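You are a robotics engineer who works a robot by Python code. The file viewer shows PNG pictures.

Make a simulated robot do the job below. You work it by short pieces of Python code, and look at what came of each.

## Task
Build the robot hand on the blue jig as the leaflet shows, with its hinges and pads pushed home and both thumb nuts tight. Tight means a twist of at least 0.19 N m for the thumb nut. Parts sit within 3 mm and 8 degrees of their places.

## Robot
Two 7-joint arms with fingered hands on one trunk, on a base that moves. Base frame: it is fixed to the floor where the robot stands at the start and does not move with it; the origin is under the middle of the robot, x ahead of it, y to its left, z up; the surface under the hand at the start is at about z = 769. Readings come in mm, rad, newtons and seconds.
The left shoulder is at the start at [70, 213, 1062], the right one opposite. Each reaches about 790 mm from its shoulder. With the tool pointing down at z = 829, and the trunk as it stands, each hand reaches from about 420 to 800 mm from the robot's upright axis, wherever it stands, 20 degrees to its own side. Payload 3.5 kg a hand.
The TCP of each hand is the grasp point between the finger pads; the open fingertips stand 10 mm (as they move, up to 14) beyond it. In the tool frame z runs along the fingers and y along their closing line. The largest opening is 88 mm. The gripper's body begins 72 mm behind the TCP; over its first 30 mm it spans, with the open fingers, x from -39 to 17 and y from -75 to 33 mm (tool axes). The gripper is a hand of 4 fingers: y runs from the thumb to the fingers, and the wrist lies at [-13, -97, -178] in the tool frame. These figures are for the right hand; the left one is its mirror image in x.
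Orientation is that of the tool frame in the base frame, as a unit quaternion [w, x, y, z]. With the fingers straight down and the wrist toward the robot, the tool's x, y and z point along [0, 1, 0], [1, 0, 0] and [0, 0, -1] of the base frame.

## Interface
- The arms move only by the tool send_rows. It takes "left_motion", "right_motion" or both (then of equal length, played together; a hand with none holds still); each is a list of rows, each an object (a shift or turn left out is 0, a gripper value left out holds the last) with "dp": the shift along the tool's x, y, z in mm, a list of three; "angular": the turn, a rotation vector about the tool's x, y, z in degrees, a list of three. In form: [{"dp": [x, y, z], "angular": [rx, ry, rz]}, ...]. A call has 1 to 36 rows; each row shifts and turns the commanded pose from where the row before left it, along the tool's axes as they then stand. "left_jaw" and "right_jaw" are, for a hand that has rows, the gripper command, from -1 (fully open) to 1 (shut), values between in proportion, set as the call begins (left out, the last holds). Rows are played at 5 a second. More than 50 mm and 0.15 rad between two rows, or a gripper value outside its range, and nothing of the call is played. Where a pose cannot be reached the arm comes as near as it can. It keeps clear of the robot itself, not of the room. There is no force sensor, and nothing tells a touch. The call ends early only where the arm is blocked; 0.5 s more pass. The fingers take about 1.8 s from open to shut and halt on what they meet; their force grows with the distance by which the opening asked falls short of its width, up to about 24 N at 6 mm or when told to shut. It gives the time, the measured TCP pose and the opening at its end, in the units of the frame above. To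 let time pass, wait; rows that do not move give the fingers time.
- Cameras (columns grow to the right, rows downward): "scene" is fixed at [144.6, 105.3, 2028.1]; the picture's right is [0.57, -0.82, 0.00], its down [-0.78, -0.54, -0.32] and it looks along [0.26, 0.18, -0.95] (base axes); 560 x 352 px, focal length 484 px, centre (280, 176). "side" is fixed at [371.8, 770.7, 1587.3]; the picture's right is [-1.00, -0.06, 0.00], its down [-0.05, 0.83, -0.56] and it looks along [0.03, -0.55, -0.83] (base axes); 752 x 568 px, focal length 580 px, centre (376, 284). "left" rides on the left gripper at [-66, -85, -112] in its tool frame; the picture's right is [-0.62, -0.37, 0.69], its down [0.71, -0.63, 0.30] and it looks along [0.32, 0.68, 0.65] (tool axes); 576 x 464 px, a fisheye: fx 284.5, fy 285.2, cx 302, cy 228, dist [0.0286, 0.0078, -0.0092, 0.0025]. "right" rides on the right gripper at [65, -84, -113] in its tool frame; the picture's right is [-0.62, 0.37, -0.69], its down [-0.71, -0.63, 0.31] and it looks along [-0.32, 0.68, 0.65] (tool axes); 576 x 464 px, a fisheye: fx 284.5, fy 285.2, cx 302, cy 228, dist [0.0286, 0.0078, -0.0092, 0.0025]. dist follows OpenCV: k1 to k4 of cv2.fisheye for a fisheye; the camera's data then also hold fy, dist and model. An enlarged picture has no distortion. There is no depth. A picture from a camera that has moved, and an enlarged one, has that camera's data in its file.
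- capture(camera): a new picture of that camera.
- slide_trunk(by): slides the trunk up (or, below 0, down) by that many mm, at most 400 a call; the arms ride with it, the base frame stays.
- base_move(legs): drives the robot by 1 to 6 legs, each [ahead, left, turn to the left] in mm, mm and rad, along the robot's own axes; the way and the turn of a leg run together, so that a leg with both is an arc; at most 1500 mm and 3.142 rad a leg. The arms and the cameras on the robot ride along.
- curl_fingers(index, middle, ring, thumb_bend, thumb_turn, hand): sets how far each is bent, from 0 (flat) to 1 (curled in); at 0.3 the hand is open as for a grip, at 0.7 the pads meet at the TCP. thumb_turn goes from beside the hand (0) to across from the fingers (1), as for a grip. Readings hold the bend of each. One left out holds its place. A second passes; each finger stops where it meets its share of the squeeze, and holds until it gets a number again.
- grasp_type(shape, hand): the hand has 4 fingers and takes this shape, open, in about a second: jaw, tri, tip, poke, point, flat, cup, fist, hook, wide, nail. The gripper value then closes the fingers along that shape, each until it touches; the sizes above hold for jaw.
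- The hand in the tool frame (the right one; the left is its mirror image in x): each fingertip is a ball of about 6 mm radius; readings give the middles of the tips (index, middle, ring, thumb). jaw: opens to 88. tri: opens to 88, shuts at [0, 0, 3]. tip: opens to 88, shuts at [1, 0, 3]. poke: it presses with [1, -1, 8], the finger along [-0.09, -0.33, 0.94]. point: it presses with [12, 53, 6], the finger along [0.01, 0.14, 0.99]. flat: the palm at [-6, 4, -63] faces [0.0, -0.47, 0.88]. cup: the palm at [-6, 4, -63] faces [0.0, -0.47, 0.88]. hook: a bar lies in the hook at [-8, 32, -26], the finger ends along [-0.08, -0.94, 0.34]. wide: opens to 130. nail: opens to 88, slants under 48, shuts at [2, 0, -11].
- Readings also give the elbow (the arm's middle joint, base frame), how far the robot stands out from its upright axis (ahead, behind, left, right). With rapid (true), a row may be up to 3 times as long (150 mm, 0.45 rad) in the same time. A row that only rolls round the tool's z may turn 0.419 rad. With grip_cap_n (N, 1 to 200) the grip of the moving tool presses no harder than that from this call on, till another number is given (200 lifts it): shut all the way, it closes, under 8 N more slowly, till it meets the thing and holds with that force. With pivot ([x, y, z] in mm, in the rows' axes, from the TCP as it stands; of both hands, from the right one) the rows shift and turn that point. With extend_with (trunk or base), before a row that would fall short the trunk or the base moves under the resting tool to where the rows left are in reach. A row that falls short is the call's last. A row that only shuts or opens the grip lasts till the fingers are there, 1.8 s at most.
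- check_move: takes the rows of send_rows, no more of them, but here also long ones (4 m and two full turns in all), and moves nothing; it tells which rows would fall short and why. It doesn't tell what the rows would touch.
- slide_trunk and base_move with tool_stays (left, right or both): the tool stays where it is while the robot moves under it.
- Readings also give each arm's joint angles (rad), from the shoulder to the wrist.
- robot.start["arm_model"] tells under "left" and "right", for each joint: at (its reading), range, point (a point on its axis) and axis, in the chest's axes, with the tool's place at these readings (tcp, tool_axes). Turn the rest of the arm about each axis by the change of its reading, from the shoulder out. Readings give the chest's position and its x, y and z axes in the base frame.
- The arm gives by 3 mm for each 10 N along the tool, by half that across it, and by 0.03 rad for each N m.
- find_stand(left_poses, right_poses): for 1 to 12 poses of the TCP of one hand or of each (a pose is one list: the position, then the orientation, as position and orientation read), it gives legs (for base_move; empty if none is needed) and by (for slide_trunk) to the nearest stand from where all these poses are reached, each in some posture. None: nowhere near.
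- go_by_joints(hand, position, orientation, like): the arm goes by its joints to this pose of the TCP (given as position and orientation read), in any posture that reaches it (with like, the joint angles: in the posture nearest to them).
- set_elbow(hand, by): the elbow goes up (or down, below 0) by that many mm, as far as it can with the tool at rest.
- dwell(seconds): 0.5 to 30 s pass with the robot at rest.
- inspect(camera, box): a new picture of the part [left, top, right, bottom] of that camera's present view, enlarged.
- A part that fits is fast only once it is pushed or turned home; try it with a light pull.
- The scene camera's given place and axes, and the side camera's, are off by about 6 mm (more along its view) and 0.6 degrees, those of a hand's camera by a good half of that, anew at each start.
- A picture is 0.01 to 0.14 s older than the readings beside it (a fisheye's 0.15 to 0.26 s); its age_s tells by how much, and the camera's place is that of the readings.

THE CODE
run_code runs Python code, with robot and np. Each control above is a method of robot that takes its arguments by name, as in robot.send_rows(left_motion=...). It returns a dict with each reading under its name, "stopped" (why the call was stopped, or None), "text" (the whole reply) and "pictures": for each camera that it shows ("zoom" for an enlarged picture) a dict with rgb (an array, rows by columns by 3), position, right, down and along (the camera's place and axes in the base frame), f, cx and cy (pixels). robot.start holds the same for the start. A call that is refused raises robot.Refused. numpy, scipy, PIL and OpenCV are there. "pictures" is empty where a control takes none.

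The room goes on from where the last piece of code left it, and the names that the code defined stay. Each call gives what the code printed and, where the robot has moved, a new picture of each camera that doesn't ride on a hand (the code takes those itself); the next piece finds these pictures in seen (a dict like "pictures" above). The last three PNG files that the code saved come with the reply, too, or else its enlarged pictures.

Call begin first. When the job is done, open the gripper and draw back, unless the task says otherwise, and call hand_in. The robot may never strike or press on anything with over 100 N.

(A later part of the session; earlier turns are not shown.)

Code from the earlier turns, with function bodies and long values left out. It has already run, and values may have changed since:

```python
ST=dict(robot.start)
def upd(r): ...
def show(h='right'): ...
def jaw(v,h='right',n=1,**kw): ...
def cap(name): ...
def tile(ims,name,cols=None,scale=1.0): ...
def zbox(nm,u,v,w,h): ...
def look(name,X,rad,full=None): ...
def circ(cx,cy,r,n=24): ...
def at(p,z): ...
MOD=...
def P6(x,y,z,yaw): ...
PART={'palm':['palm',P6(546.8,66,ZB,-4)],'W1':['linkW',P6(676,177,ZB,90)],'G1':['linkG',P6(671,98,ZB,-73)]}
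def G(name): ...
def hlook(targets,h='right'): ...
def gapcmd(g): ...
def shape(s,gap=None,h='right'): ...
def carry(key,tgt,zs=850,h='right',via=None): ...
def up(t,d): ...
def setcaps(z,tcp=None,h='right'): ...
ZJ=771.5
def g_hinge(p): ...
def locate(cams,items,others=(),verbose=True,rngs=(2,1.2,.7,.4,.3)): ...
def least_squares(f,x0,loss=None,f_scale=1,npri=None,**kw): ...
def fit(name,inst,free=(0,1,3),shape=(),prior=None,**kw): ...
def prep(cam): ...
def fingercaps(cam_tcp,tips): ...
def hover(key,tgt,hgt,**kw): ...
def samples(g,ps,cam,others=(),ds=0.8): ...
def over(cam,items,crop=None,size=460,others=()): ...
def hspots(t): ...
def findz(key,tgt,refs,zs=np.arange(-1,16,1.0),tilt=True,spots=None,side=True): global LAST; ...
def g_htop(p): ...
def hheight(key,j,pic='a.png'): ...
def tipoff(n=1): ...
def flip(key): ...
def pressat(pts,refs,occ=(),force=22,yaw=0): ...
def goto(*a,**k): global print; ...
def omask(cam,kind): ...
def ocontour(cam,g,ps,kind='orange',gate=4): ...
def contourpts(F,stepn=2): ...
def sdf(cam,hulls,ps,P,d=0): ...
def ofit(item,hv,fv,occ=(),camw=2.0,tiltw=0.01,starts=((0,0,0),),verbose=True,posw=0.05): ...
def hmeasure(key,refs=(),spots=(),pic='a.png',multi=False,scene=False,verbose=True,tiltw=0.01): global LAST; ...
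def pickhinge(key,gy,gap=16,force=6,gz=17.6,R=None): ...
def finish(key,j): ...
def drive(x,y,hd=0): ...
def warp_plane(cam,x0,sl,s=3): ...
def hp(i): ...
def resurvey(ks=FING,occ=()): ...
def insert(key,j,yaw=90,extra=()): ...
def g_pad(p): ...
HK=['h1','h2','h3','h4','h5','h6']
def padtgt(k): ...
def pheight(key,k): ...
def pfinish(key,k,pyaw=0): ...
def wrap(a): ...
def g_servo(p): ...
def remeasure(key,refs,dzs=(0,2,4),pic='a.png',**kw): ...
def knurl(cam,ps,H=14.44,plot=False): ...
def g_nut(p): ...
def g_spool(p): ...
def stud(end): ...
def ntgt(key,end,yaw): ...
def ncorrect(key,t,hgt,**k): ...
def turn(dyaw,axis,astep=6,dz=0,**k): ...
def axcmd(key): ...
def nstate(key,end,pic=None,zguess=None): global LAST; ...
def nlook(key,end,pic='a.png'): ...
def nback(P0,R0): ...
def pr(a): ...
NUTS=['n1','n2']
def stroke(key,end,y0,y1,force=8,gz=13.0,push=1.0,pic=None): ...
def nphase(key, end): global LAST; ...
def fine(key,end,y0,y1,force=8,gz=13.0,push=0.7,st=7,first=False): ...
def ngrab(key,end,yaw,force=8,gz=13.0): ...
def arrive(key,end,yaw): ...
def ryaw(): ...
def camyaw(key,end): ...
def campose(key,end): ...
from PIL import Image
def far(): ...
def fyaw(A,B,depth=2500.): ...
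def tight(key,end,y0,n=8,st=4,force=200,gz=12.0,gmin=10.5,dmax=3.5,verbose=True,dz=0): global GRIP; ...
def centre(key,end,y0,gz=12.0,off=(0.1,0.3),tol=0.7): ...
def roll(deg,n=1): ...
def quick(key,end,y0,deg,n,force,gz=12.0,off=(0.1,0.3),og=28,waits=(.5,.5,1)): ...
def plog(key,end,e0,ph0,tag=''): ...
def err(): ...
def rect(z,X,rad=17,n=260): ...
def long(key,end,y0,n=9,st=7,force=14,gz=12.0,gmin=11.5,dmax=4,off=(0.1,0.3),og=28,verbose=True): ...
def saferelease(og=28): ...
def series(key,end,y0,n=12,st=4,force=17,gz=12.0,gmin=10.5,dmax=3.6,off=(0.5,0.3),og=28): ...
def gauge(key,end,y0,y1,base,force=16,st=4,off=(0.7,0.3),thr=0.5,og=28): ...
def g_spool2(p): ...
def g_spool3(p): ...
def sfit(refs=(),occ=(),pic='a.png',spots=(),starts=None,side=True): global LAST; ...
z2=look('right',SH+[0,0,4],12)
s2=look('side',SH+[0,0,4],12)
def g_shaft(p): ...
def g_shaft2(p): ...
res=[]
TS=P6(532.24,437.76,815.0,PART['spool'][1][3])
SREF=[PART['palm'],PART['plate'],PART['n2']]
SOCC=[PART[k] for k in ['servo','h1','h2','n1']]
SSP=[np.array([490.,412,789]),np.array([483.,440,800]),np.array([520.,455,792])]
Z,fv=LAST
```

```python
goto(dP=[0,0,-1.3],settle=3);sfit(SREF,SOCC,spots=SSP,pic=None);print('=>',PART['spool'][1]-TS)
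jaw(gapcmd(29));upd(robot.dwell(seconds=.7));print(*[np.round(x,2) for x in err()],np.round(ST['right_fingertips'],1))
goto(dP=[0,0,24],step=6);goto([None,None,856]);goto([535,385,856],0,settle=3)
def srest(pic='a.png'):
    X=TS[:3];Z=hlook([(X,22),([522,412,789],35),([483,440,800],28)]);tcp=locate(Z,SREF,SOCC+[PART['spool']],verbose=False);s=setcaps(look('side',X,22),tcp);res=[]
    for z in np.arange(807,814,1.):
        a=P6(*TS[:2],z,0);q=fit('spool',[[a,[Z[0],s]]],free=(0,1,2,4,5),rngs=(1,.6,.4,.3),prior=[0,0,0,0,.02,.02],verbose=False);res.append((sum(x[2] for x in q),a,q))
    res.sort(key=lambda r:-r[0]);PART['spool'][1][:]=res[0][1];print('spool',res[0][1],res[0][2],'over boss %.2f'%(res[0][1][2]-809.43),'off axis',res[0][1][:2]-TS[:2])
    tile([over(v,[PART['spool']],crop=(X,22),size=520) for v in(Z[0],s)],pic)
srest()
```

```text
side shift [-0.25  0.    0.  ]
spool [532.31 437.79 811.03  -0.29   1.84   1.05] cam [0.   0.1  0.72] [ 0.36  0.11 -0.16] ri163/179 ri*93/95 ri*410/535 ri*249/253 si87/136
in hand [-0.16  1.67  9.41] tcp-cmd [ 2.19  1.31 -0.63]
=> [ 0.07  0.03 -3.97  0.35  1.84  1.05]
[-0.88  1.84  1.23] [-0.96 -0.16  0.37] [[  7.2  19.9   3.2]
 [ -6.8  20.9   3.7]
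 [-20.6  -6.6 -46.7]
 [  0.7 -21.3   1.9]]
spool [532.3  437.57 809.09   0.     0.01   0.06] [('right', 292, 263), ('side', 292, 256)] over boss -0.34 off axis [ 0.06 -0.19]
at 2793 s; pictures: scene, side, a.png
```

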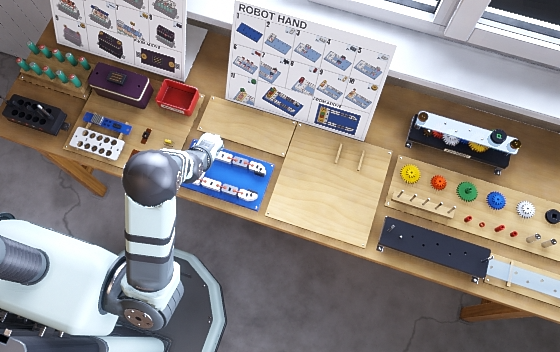

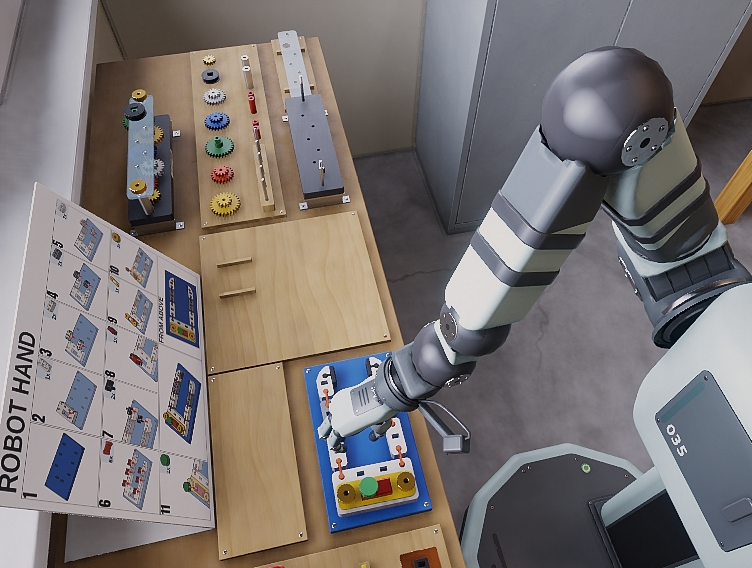

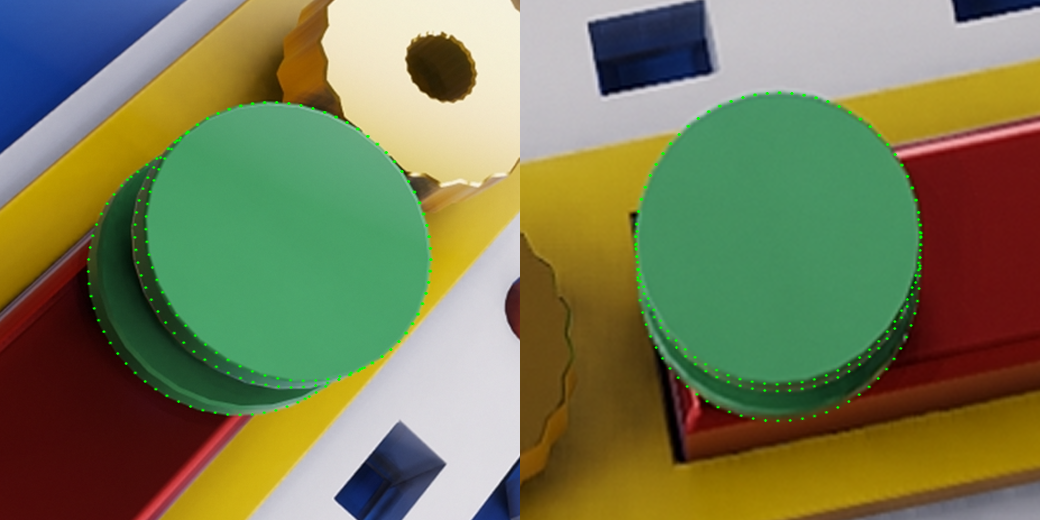

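```python
Z=pressat([PART['spool'][1][:3]+[0,0,12.3]],[PART['spool']],[],force=16)
goto([None,None,860]);shape('tri',33);goto([535,385,856],0,settle=3);srest('b.png')
goto([520,330,870],0);goto([480,130,900],0)
s=look('side',[522,350,790],135)
Image.fromarray(s.rgb).save('a.png')
l=zbox('scene',322,108,75,47);Image.fromarray(l.rgb).resize((1120,704),Image.LANCZOS).save('c.png')
```

```text
press: tip centre [2.44 0.69 6.44] force about 19 N
spool [532.35 437.86 809.24   0.     0.18   0.11] [('right', 293, 267), ('side', 292, 245)] over boss -0.19 off axis [0.11 0.1 ]
at 2810 s; pictures: scene, side, b.png, a.png, c.png
```

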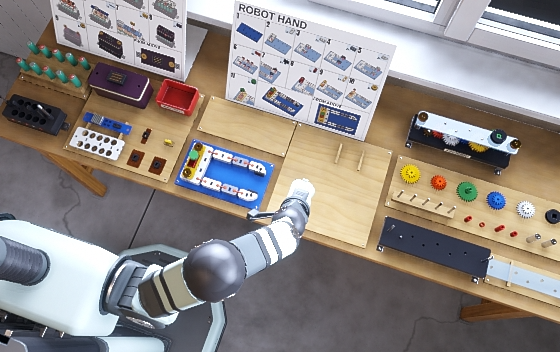

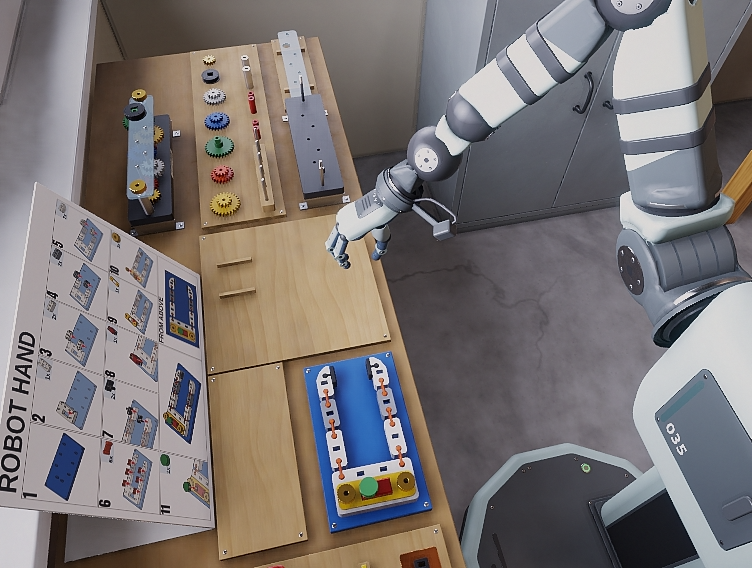

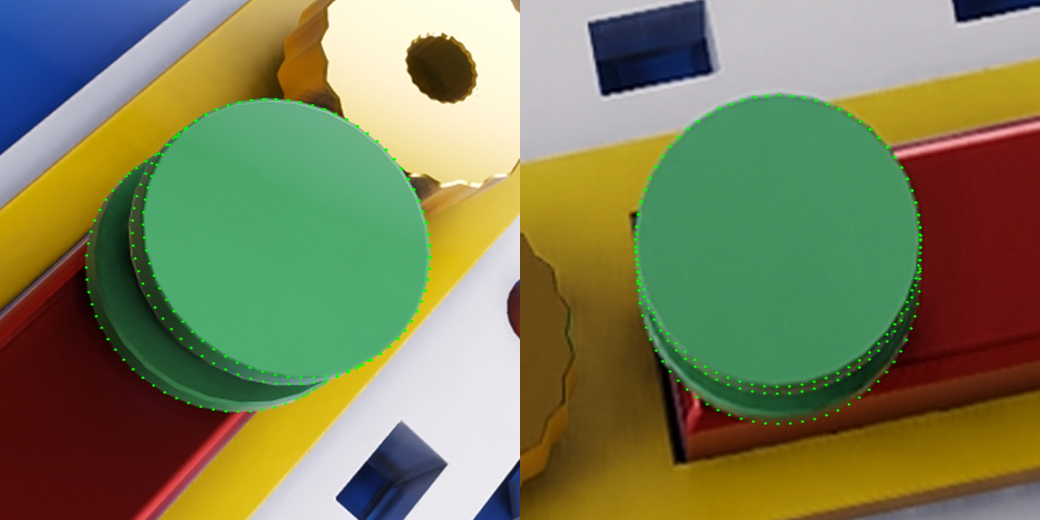

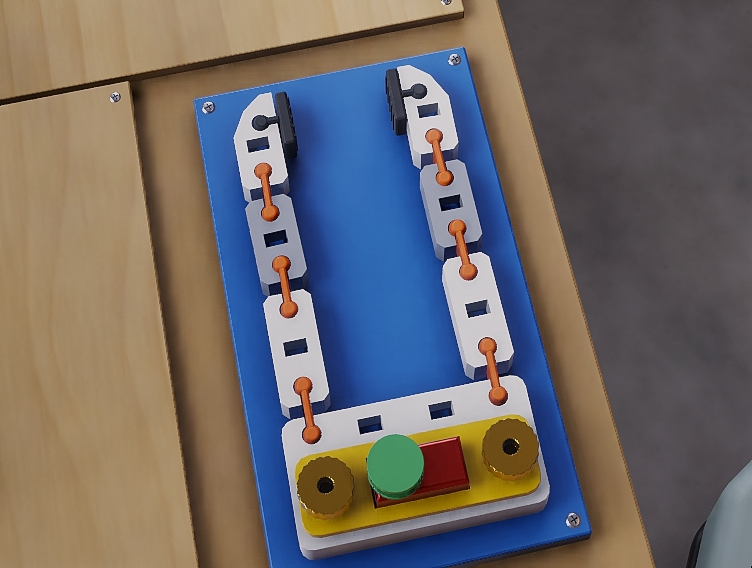

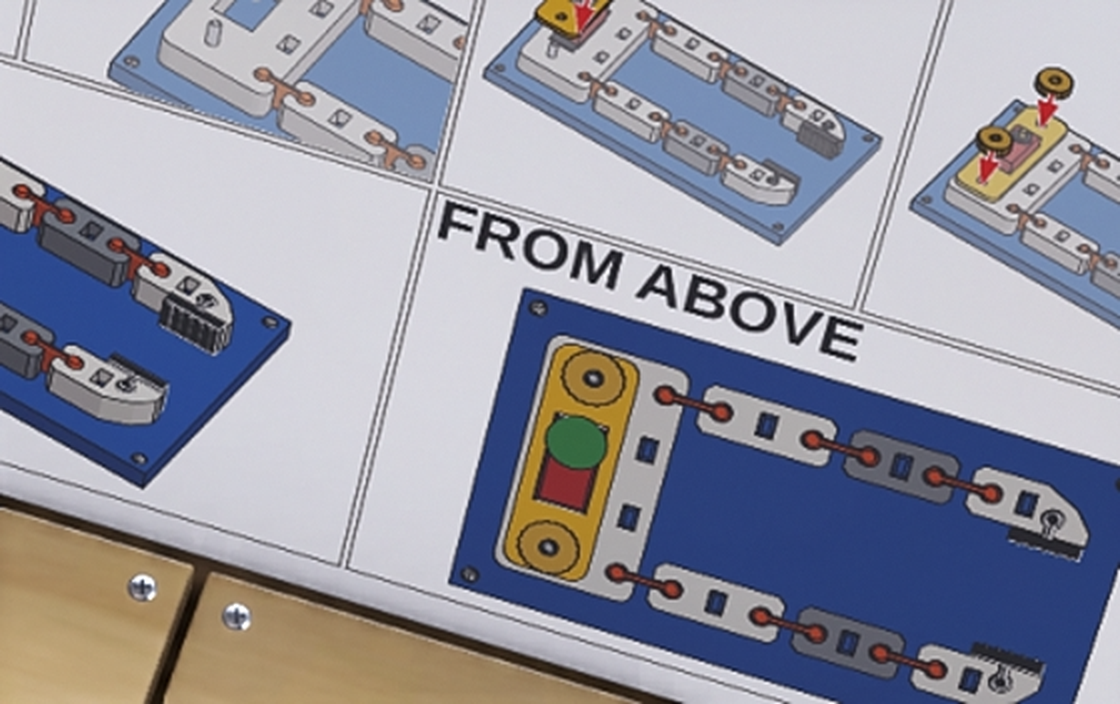

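```python
occ=HK+['plate','servo','n1','n2','p1','p2','spool']
vs=resurvey(['palm','W1','W2','G1','G2','tA','tB'],occ=occ)
sc=[setcaps(look('scene',[521,y,789],50)) for y in(430,370,290)]
for k in['palm','W1','W2','G1','G2','tA','tB']:
    a=PART[k][1].copy();q=fit(PART[k][0],[[a,vs+sc]],free=(0,1,2,3,4,5),rngs=(.8,.5,.4),prior=[.02]*6,others=[(G(PART[o][0]),PART[o][1]) for o in occ],verbose=False);print(k,a,'dz %.2f'%(a[2]-ZJ))
jaw(-1);upd(robot.dwell(seconds=2));show()
l=zbox('scene',228,70,80,50);l2=zbox('scene',340,88,58,36)
Image.fromarray(np.hstack([l.rgb,l2.rgb])).resize((1680,528),Image.LANCZOS).save('a.png')
print(robot.start['pictures'].keys())
Image.fromarray(np.hstack([robot.start['pictures']['side']['rgb'],cap('side').rgb])).save('b.png')
Image.fromarray(np.hstack([robot.start['pictures']['scene']['rgb'],cap('scene').rgb])).resize((1680,528),Image.LANCZOS).save('c.png')
```

```text
palm [522.04 411.02 771.5  -90.8 ] [('side', 544, 523), ('side', 621, 599)]
W1 [564.06 369.71 771.5   89.93] [('side', 324, 318), ('side', 100, 98), ('side', 204, 196)]
W2 [479.49 369.76 771.5  -89.41] [('side', 334, 327), ('side', 210, 204), ('side', 100, 100)]
G1 [564.05 316.88 771.5  -88.16] [('side', 111, 109), ('side', 300, 293)]
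G2 [480.01 316.98 771.5  -90.02] [('side', 291, 284)]
tA [479.76 267.94 771.5  -91.94] [('side', 276, 261)]
tB [564.18 268.08 771.5  -89.7 ] [('side', 307, 295)]
palm [522.04 411.33 772.17 -90.81   0.3    0.  ] dz 0.67
W1 [564.04 369.96 771.75  89.89   0.26  -0.12] dz 0.25
W2 [479.53 370.02 771.72 -89.46   0.29  -0.24] dz 0.22
G1 [564.03 317.17 771.76 -88.22   0.3   -0.22] dz 0.26
G2 [480.13 317.53 771.2  -90.05   0.34  -0.51] dz -0.30
tA [479.71 268.26 771.87 -92.07   0.18  -0.01] dz 0.37
tB [564.22 268.31 771.86 -89.63  -0.07  -0.39] dz 0.36
T [480.48 131.03 896.8 ] yaw -0.76 tilt [-0.01 -1.15] gap 87.8 t 2813.3
dict_keys(['scene', 'right', 'left', 'side'])
at 2813 s; pictures: scene, side, a.png, b.png, c.png
```

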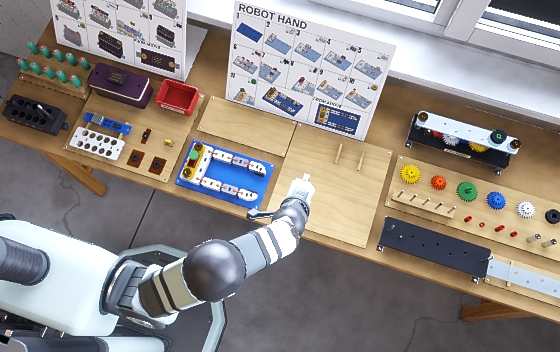

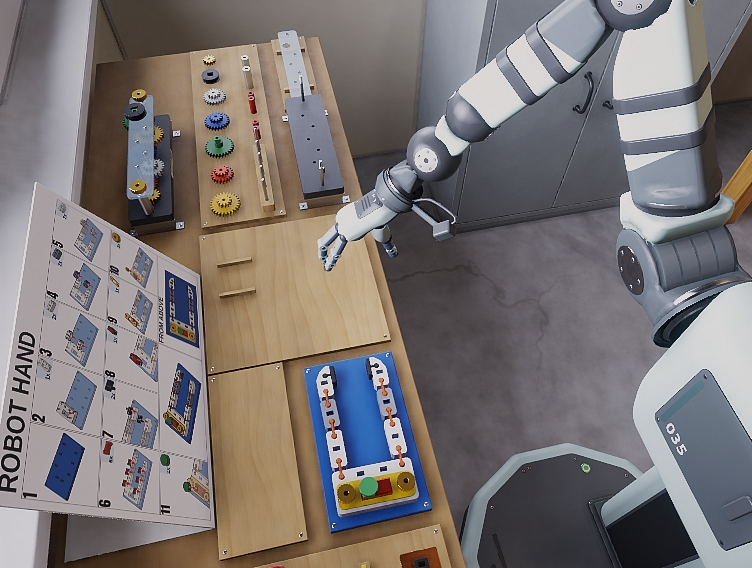

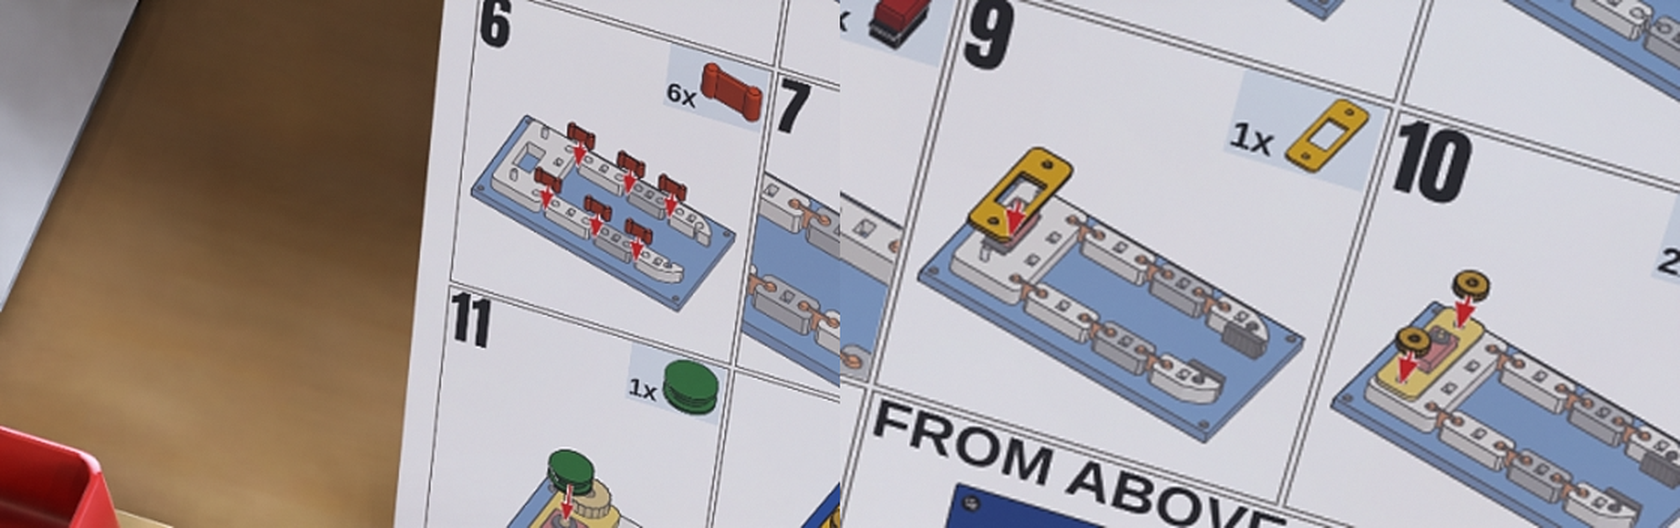

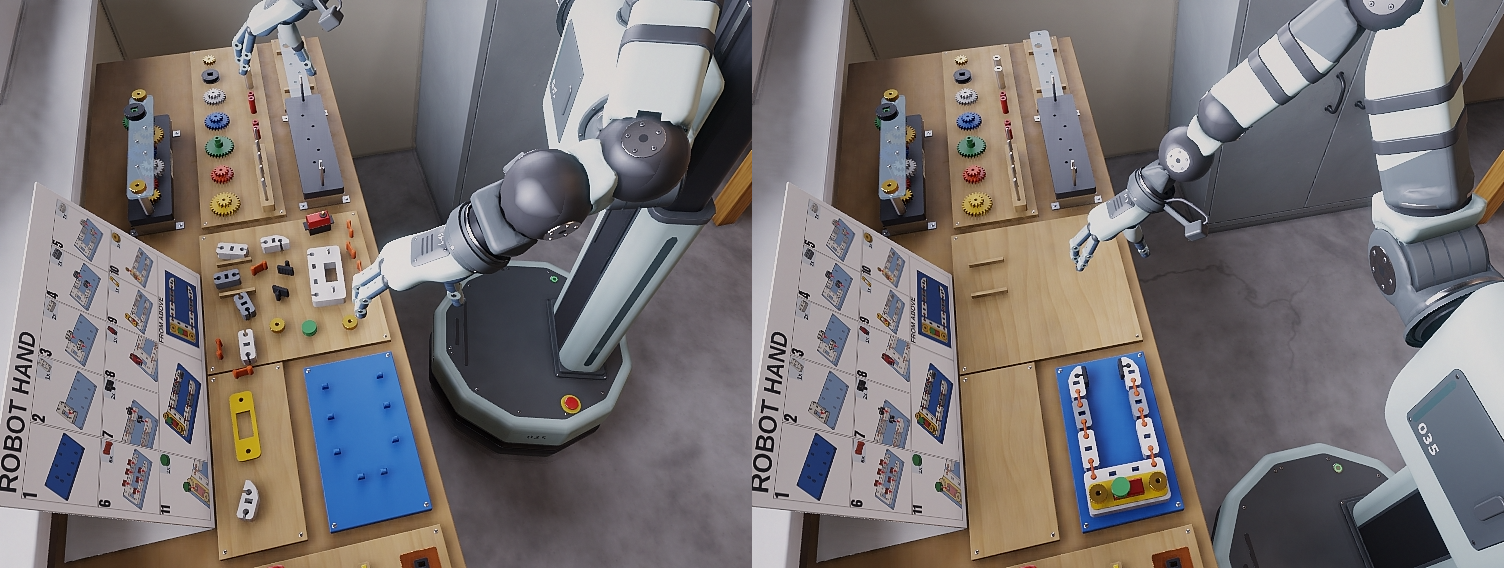

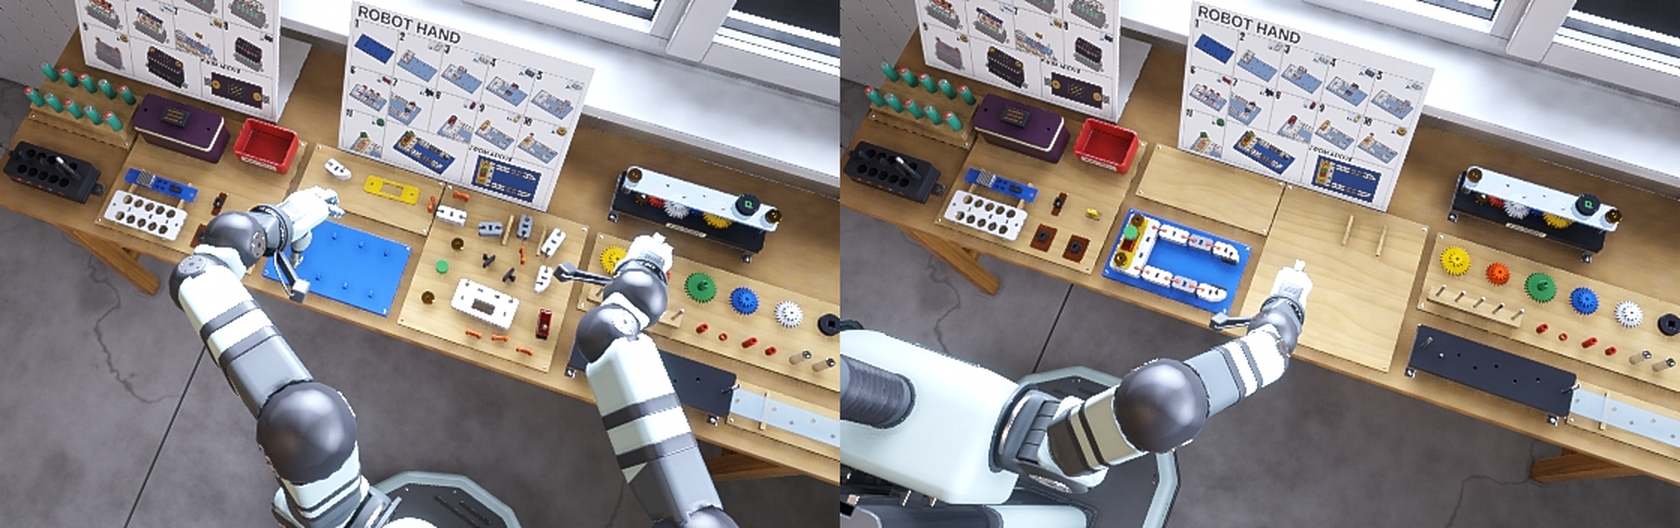

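```python
goto([440,130,960],0,settle=2);upd(robot.dwell(seconds=2));show()
Image.fromarray(look('side',[522,350,790],140).rgb).save('a.png')
```

```text
T [437.15 132.73 956.6 ] yaw -0.76 tilt [-0.01 -1.15] gap 87.8 t 2816.5
at 2817 s; pictures: scene, side, a.png
```

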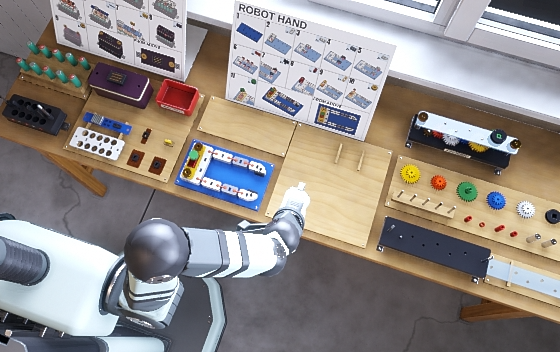

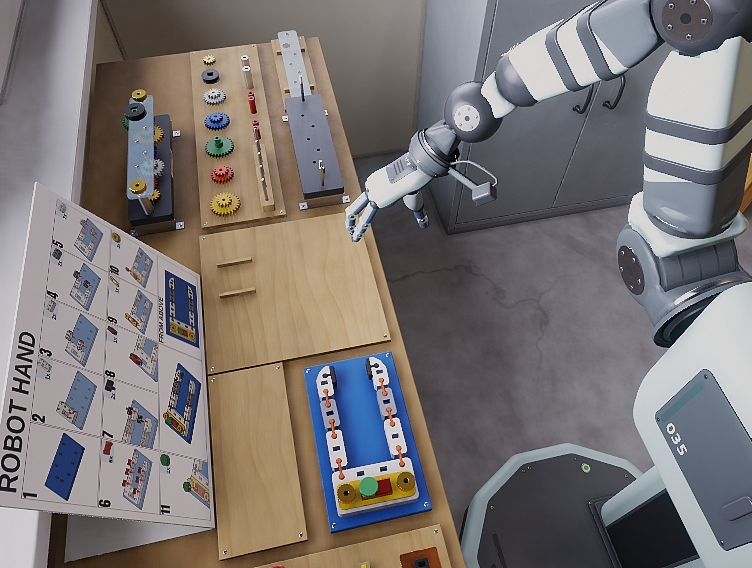

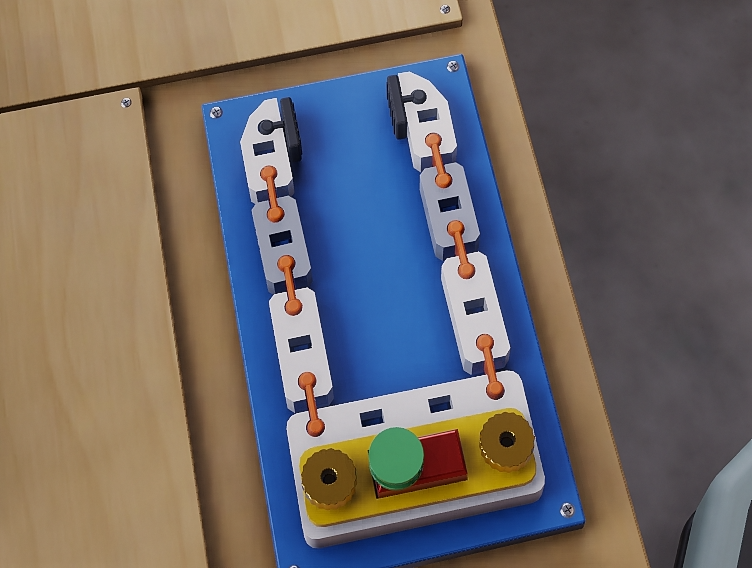

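Request:
hand_in()

```text
Handed in.
```

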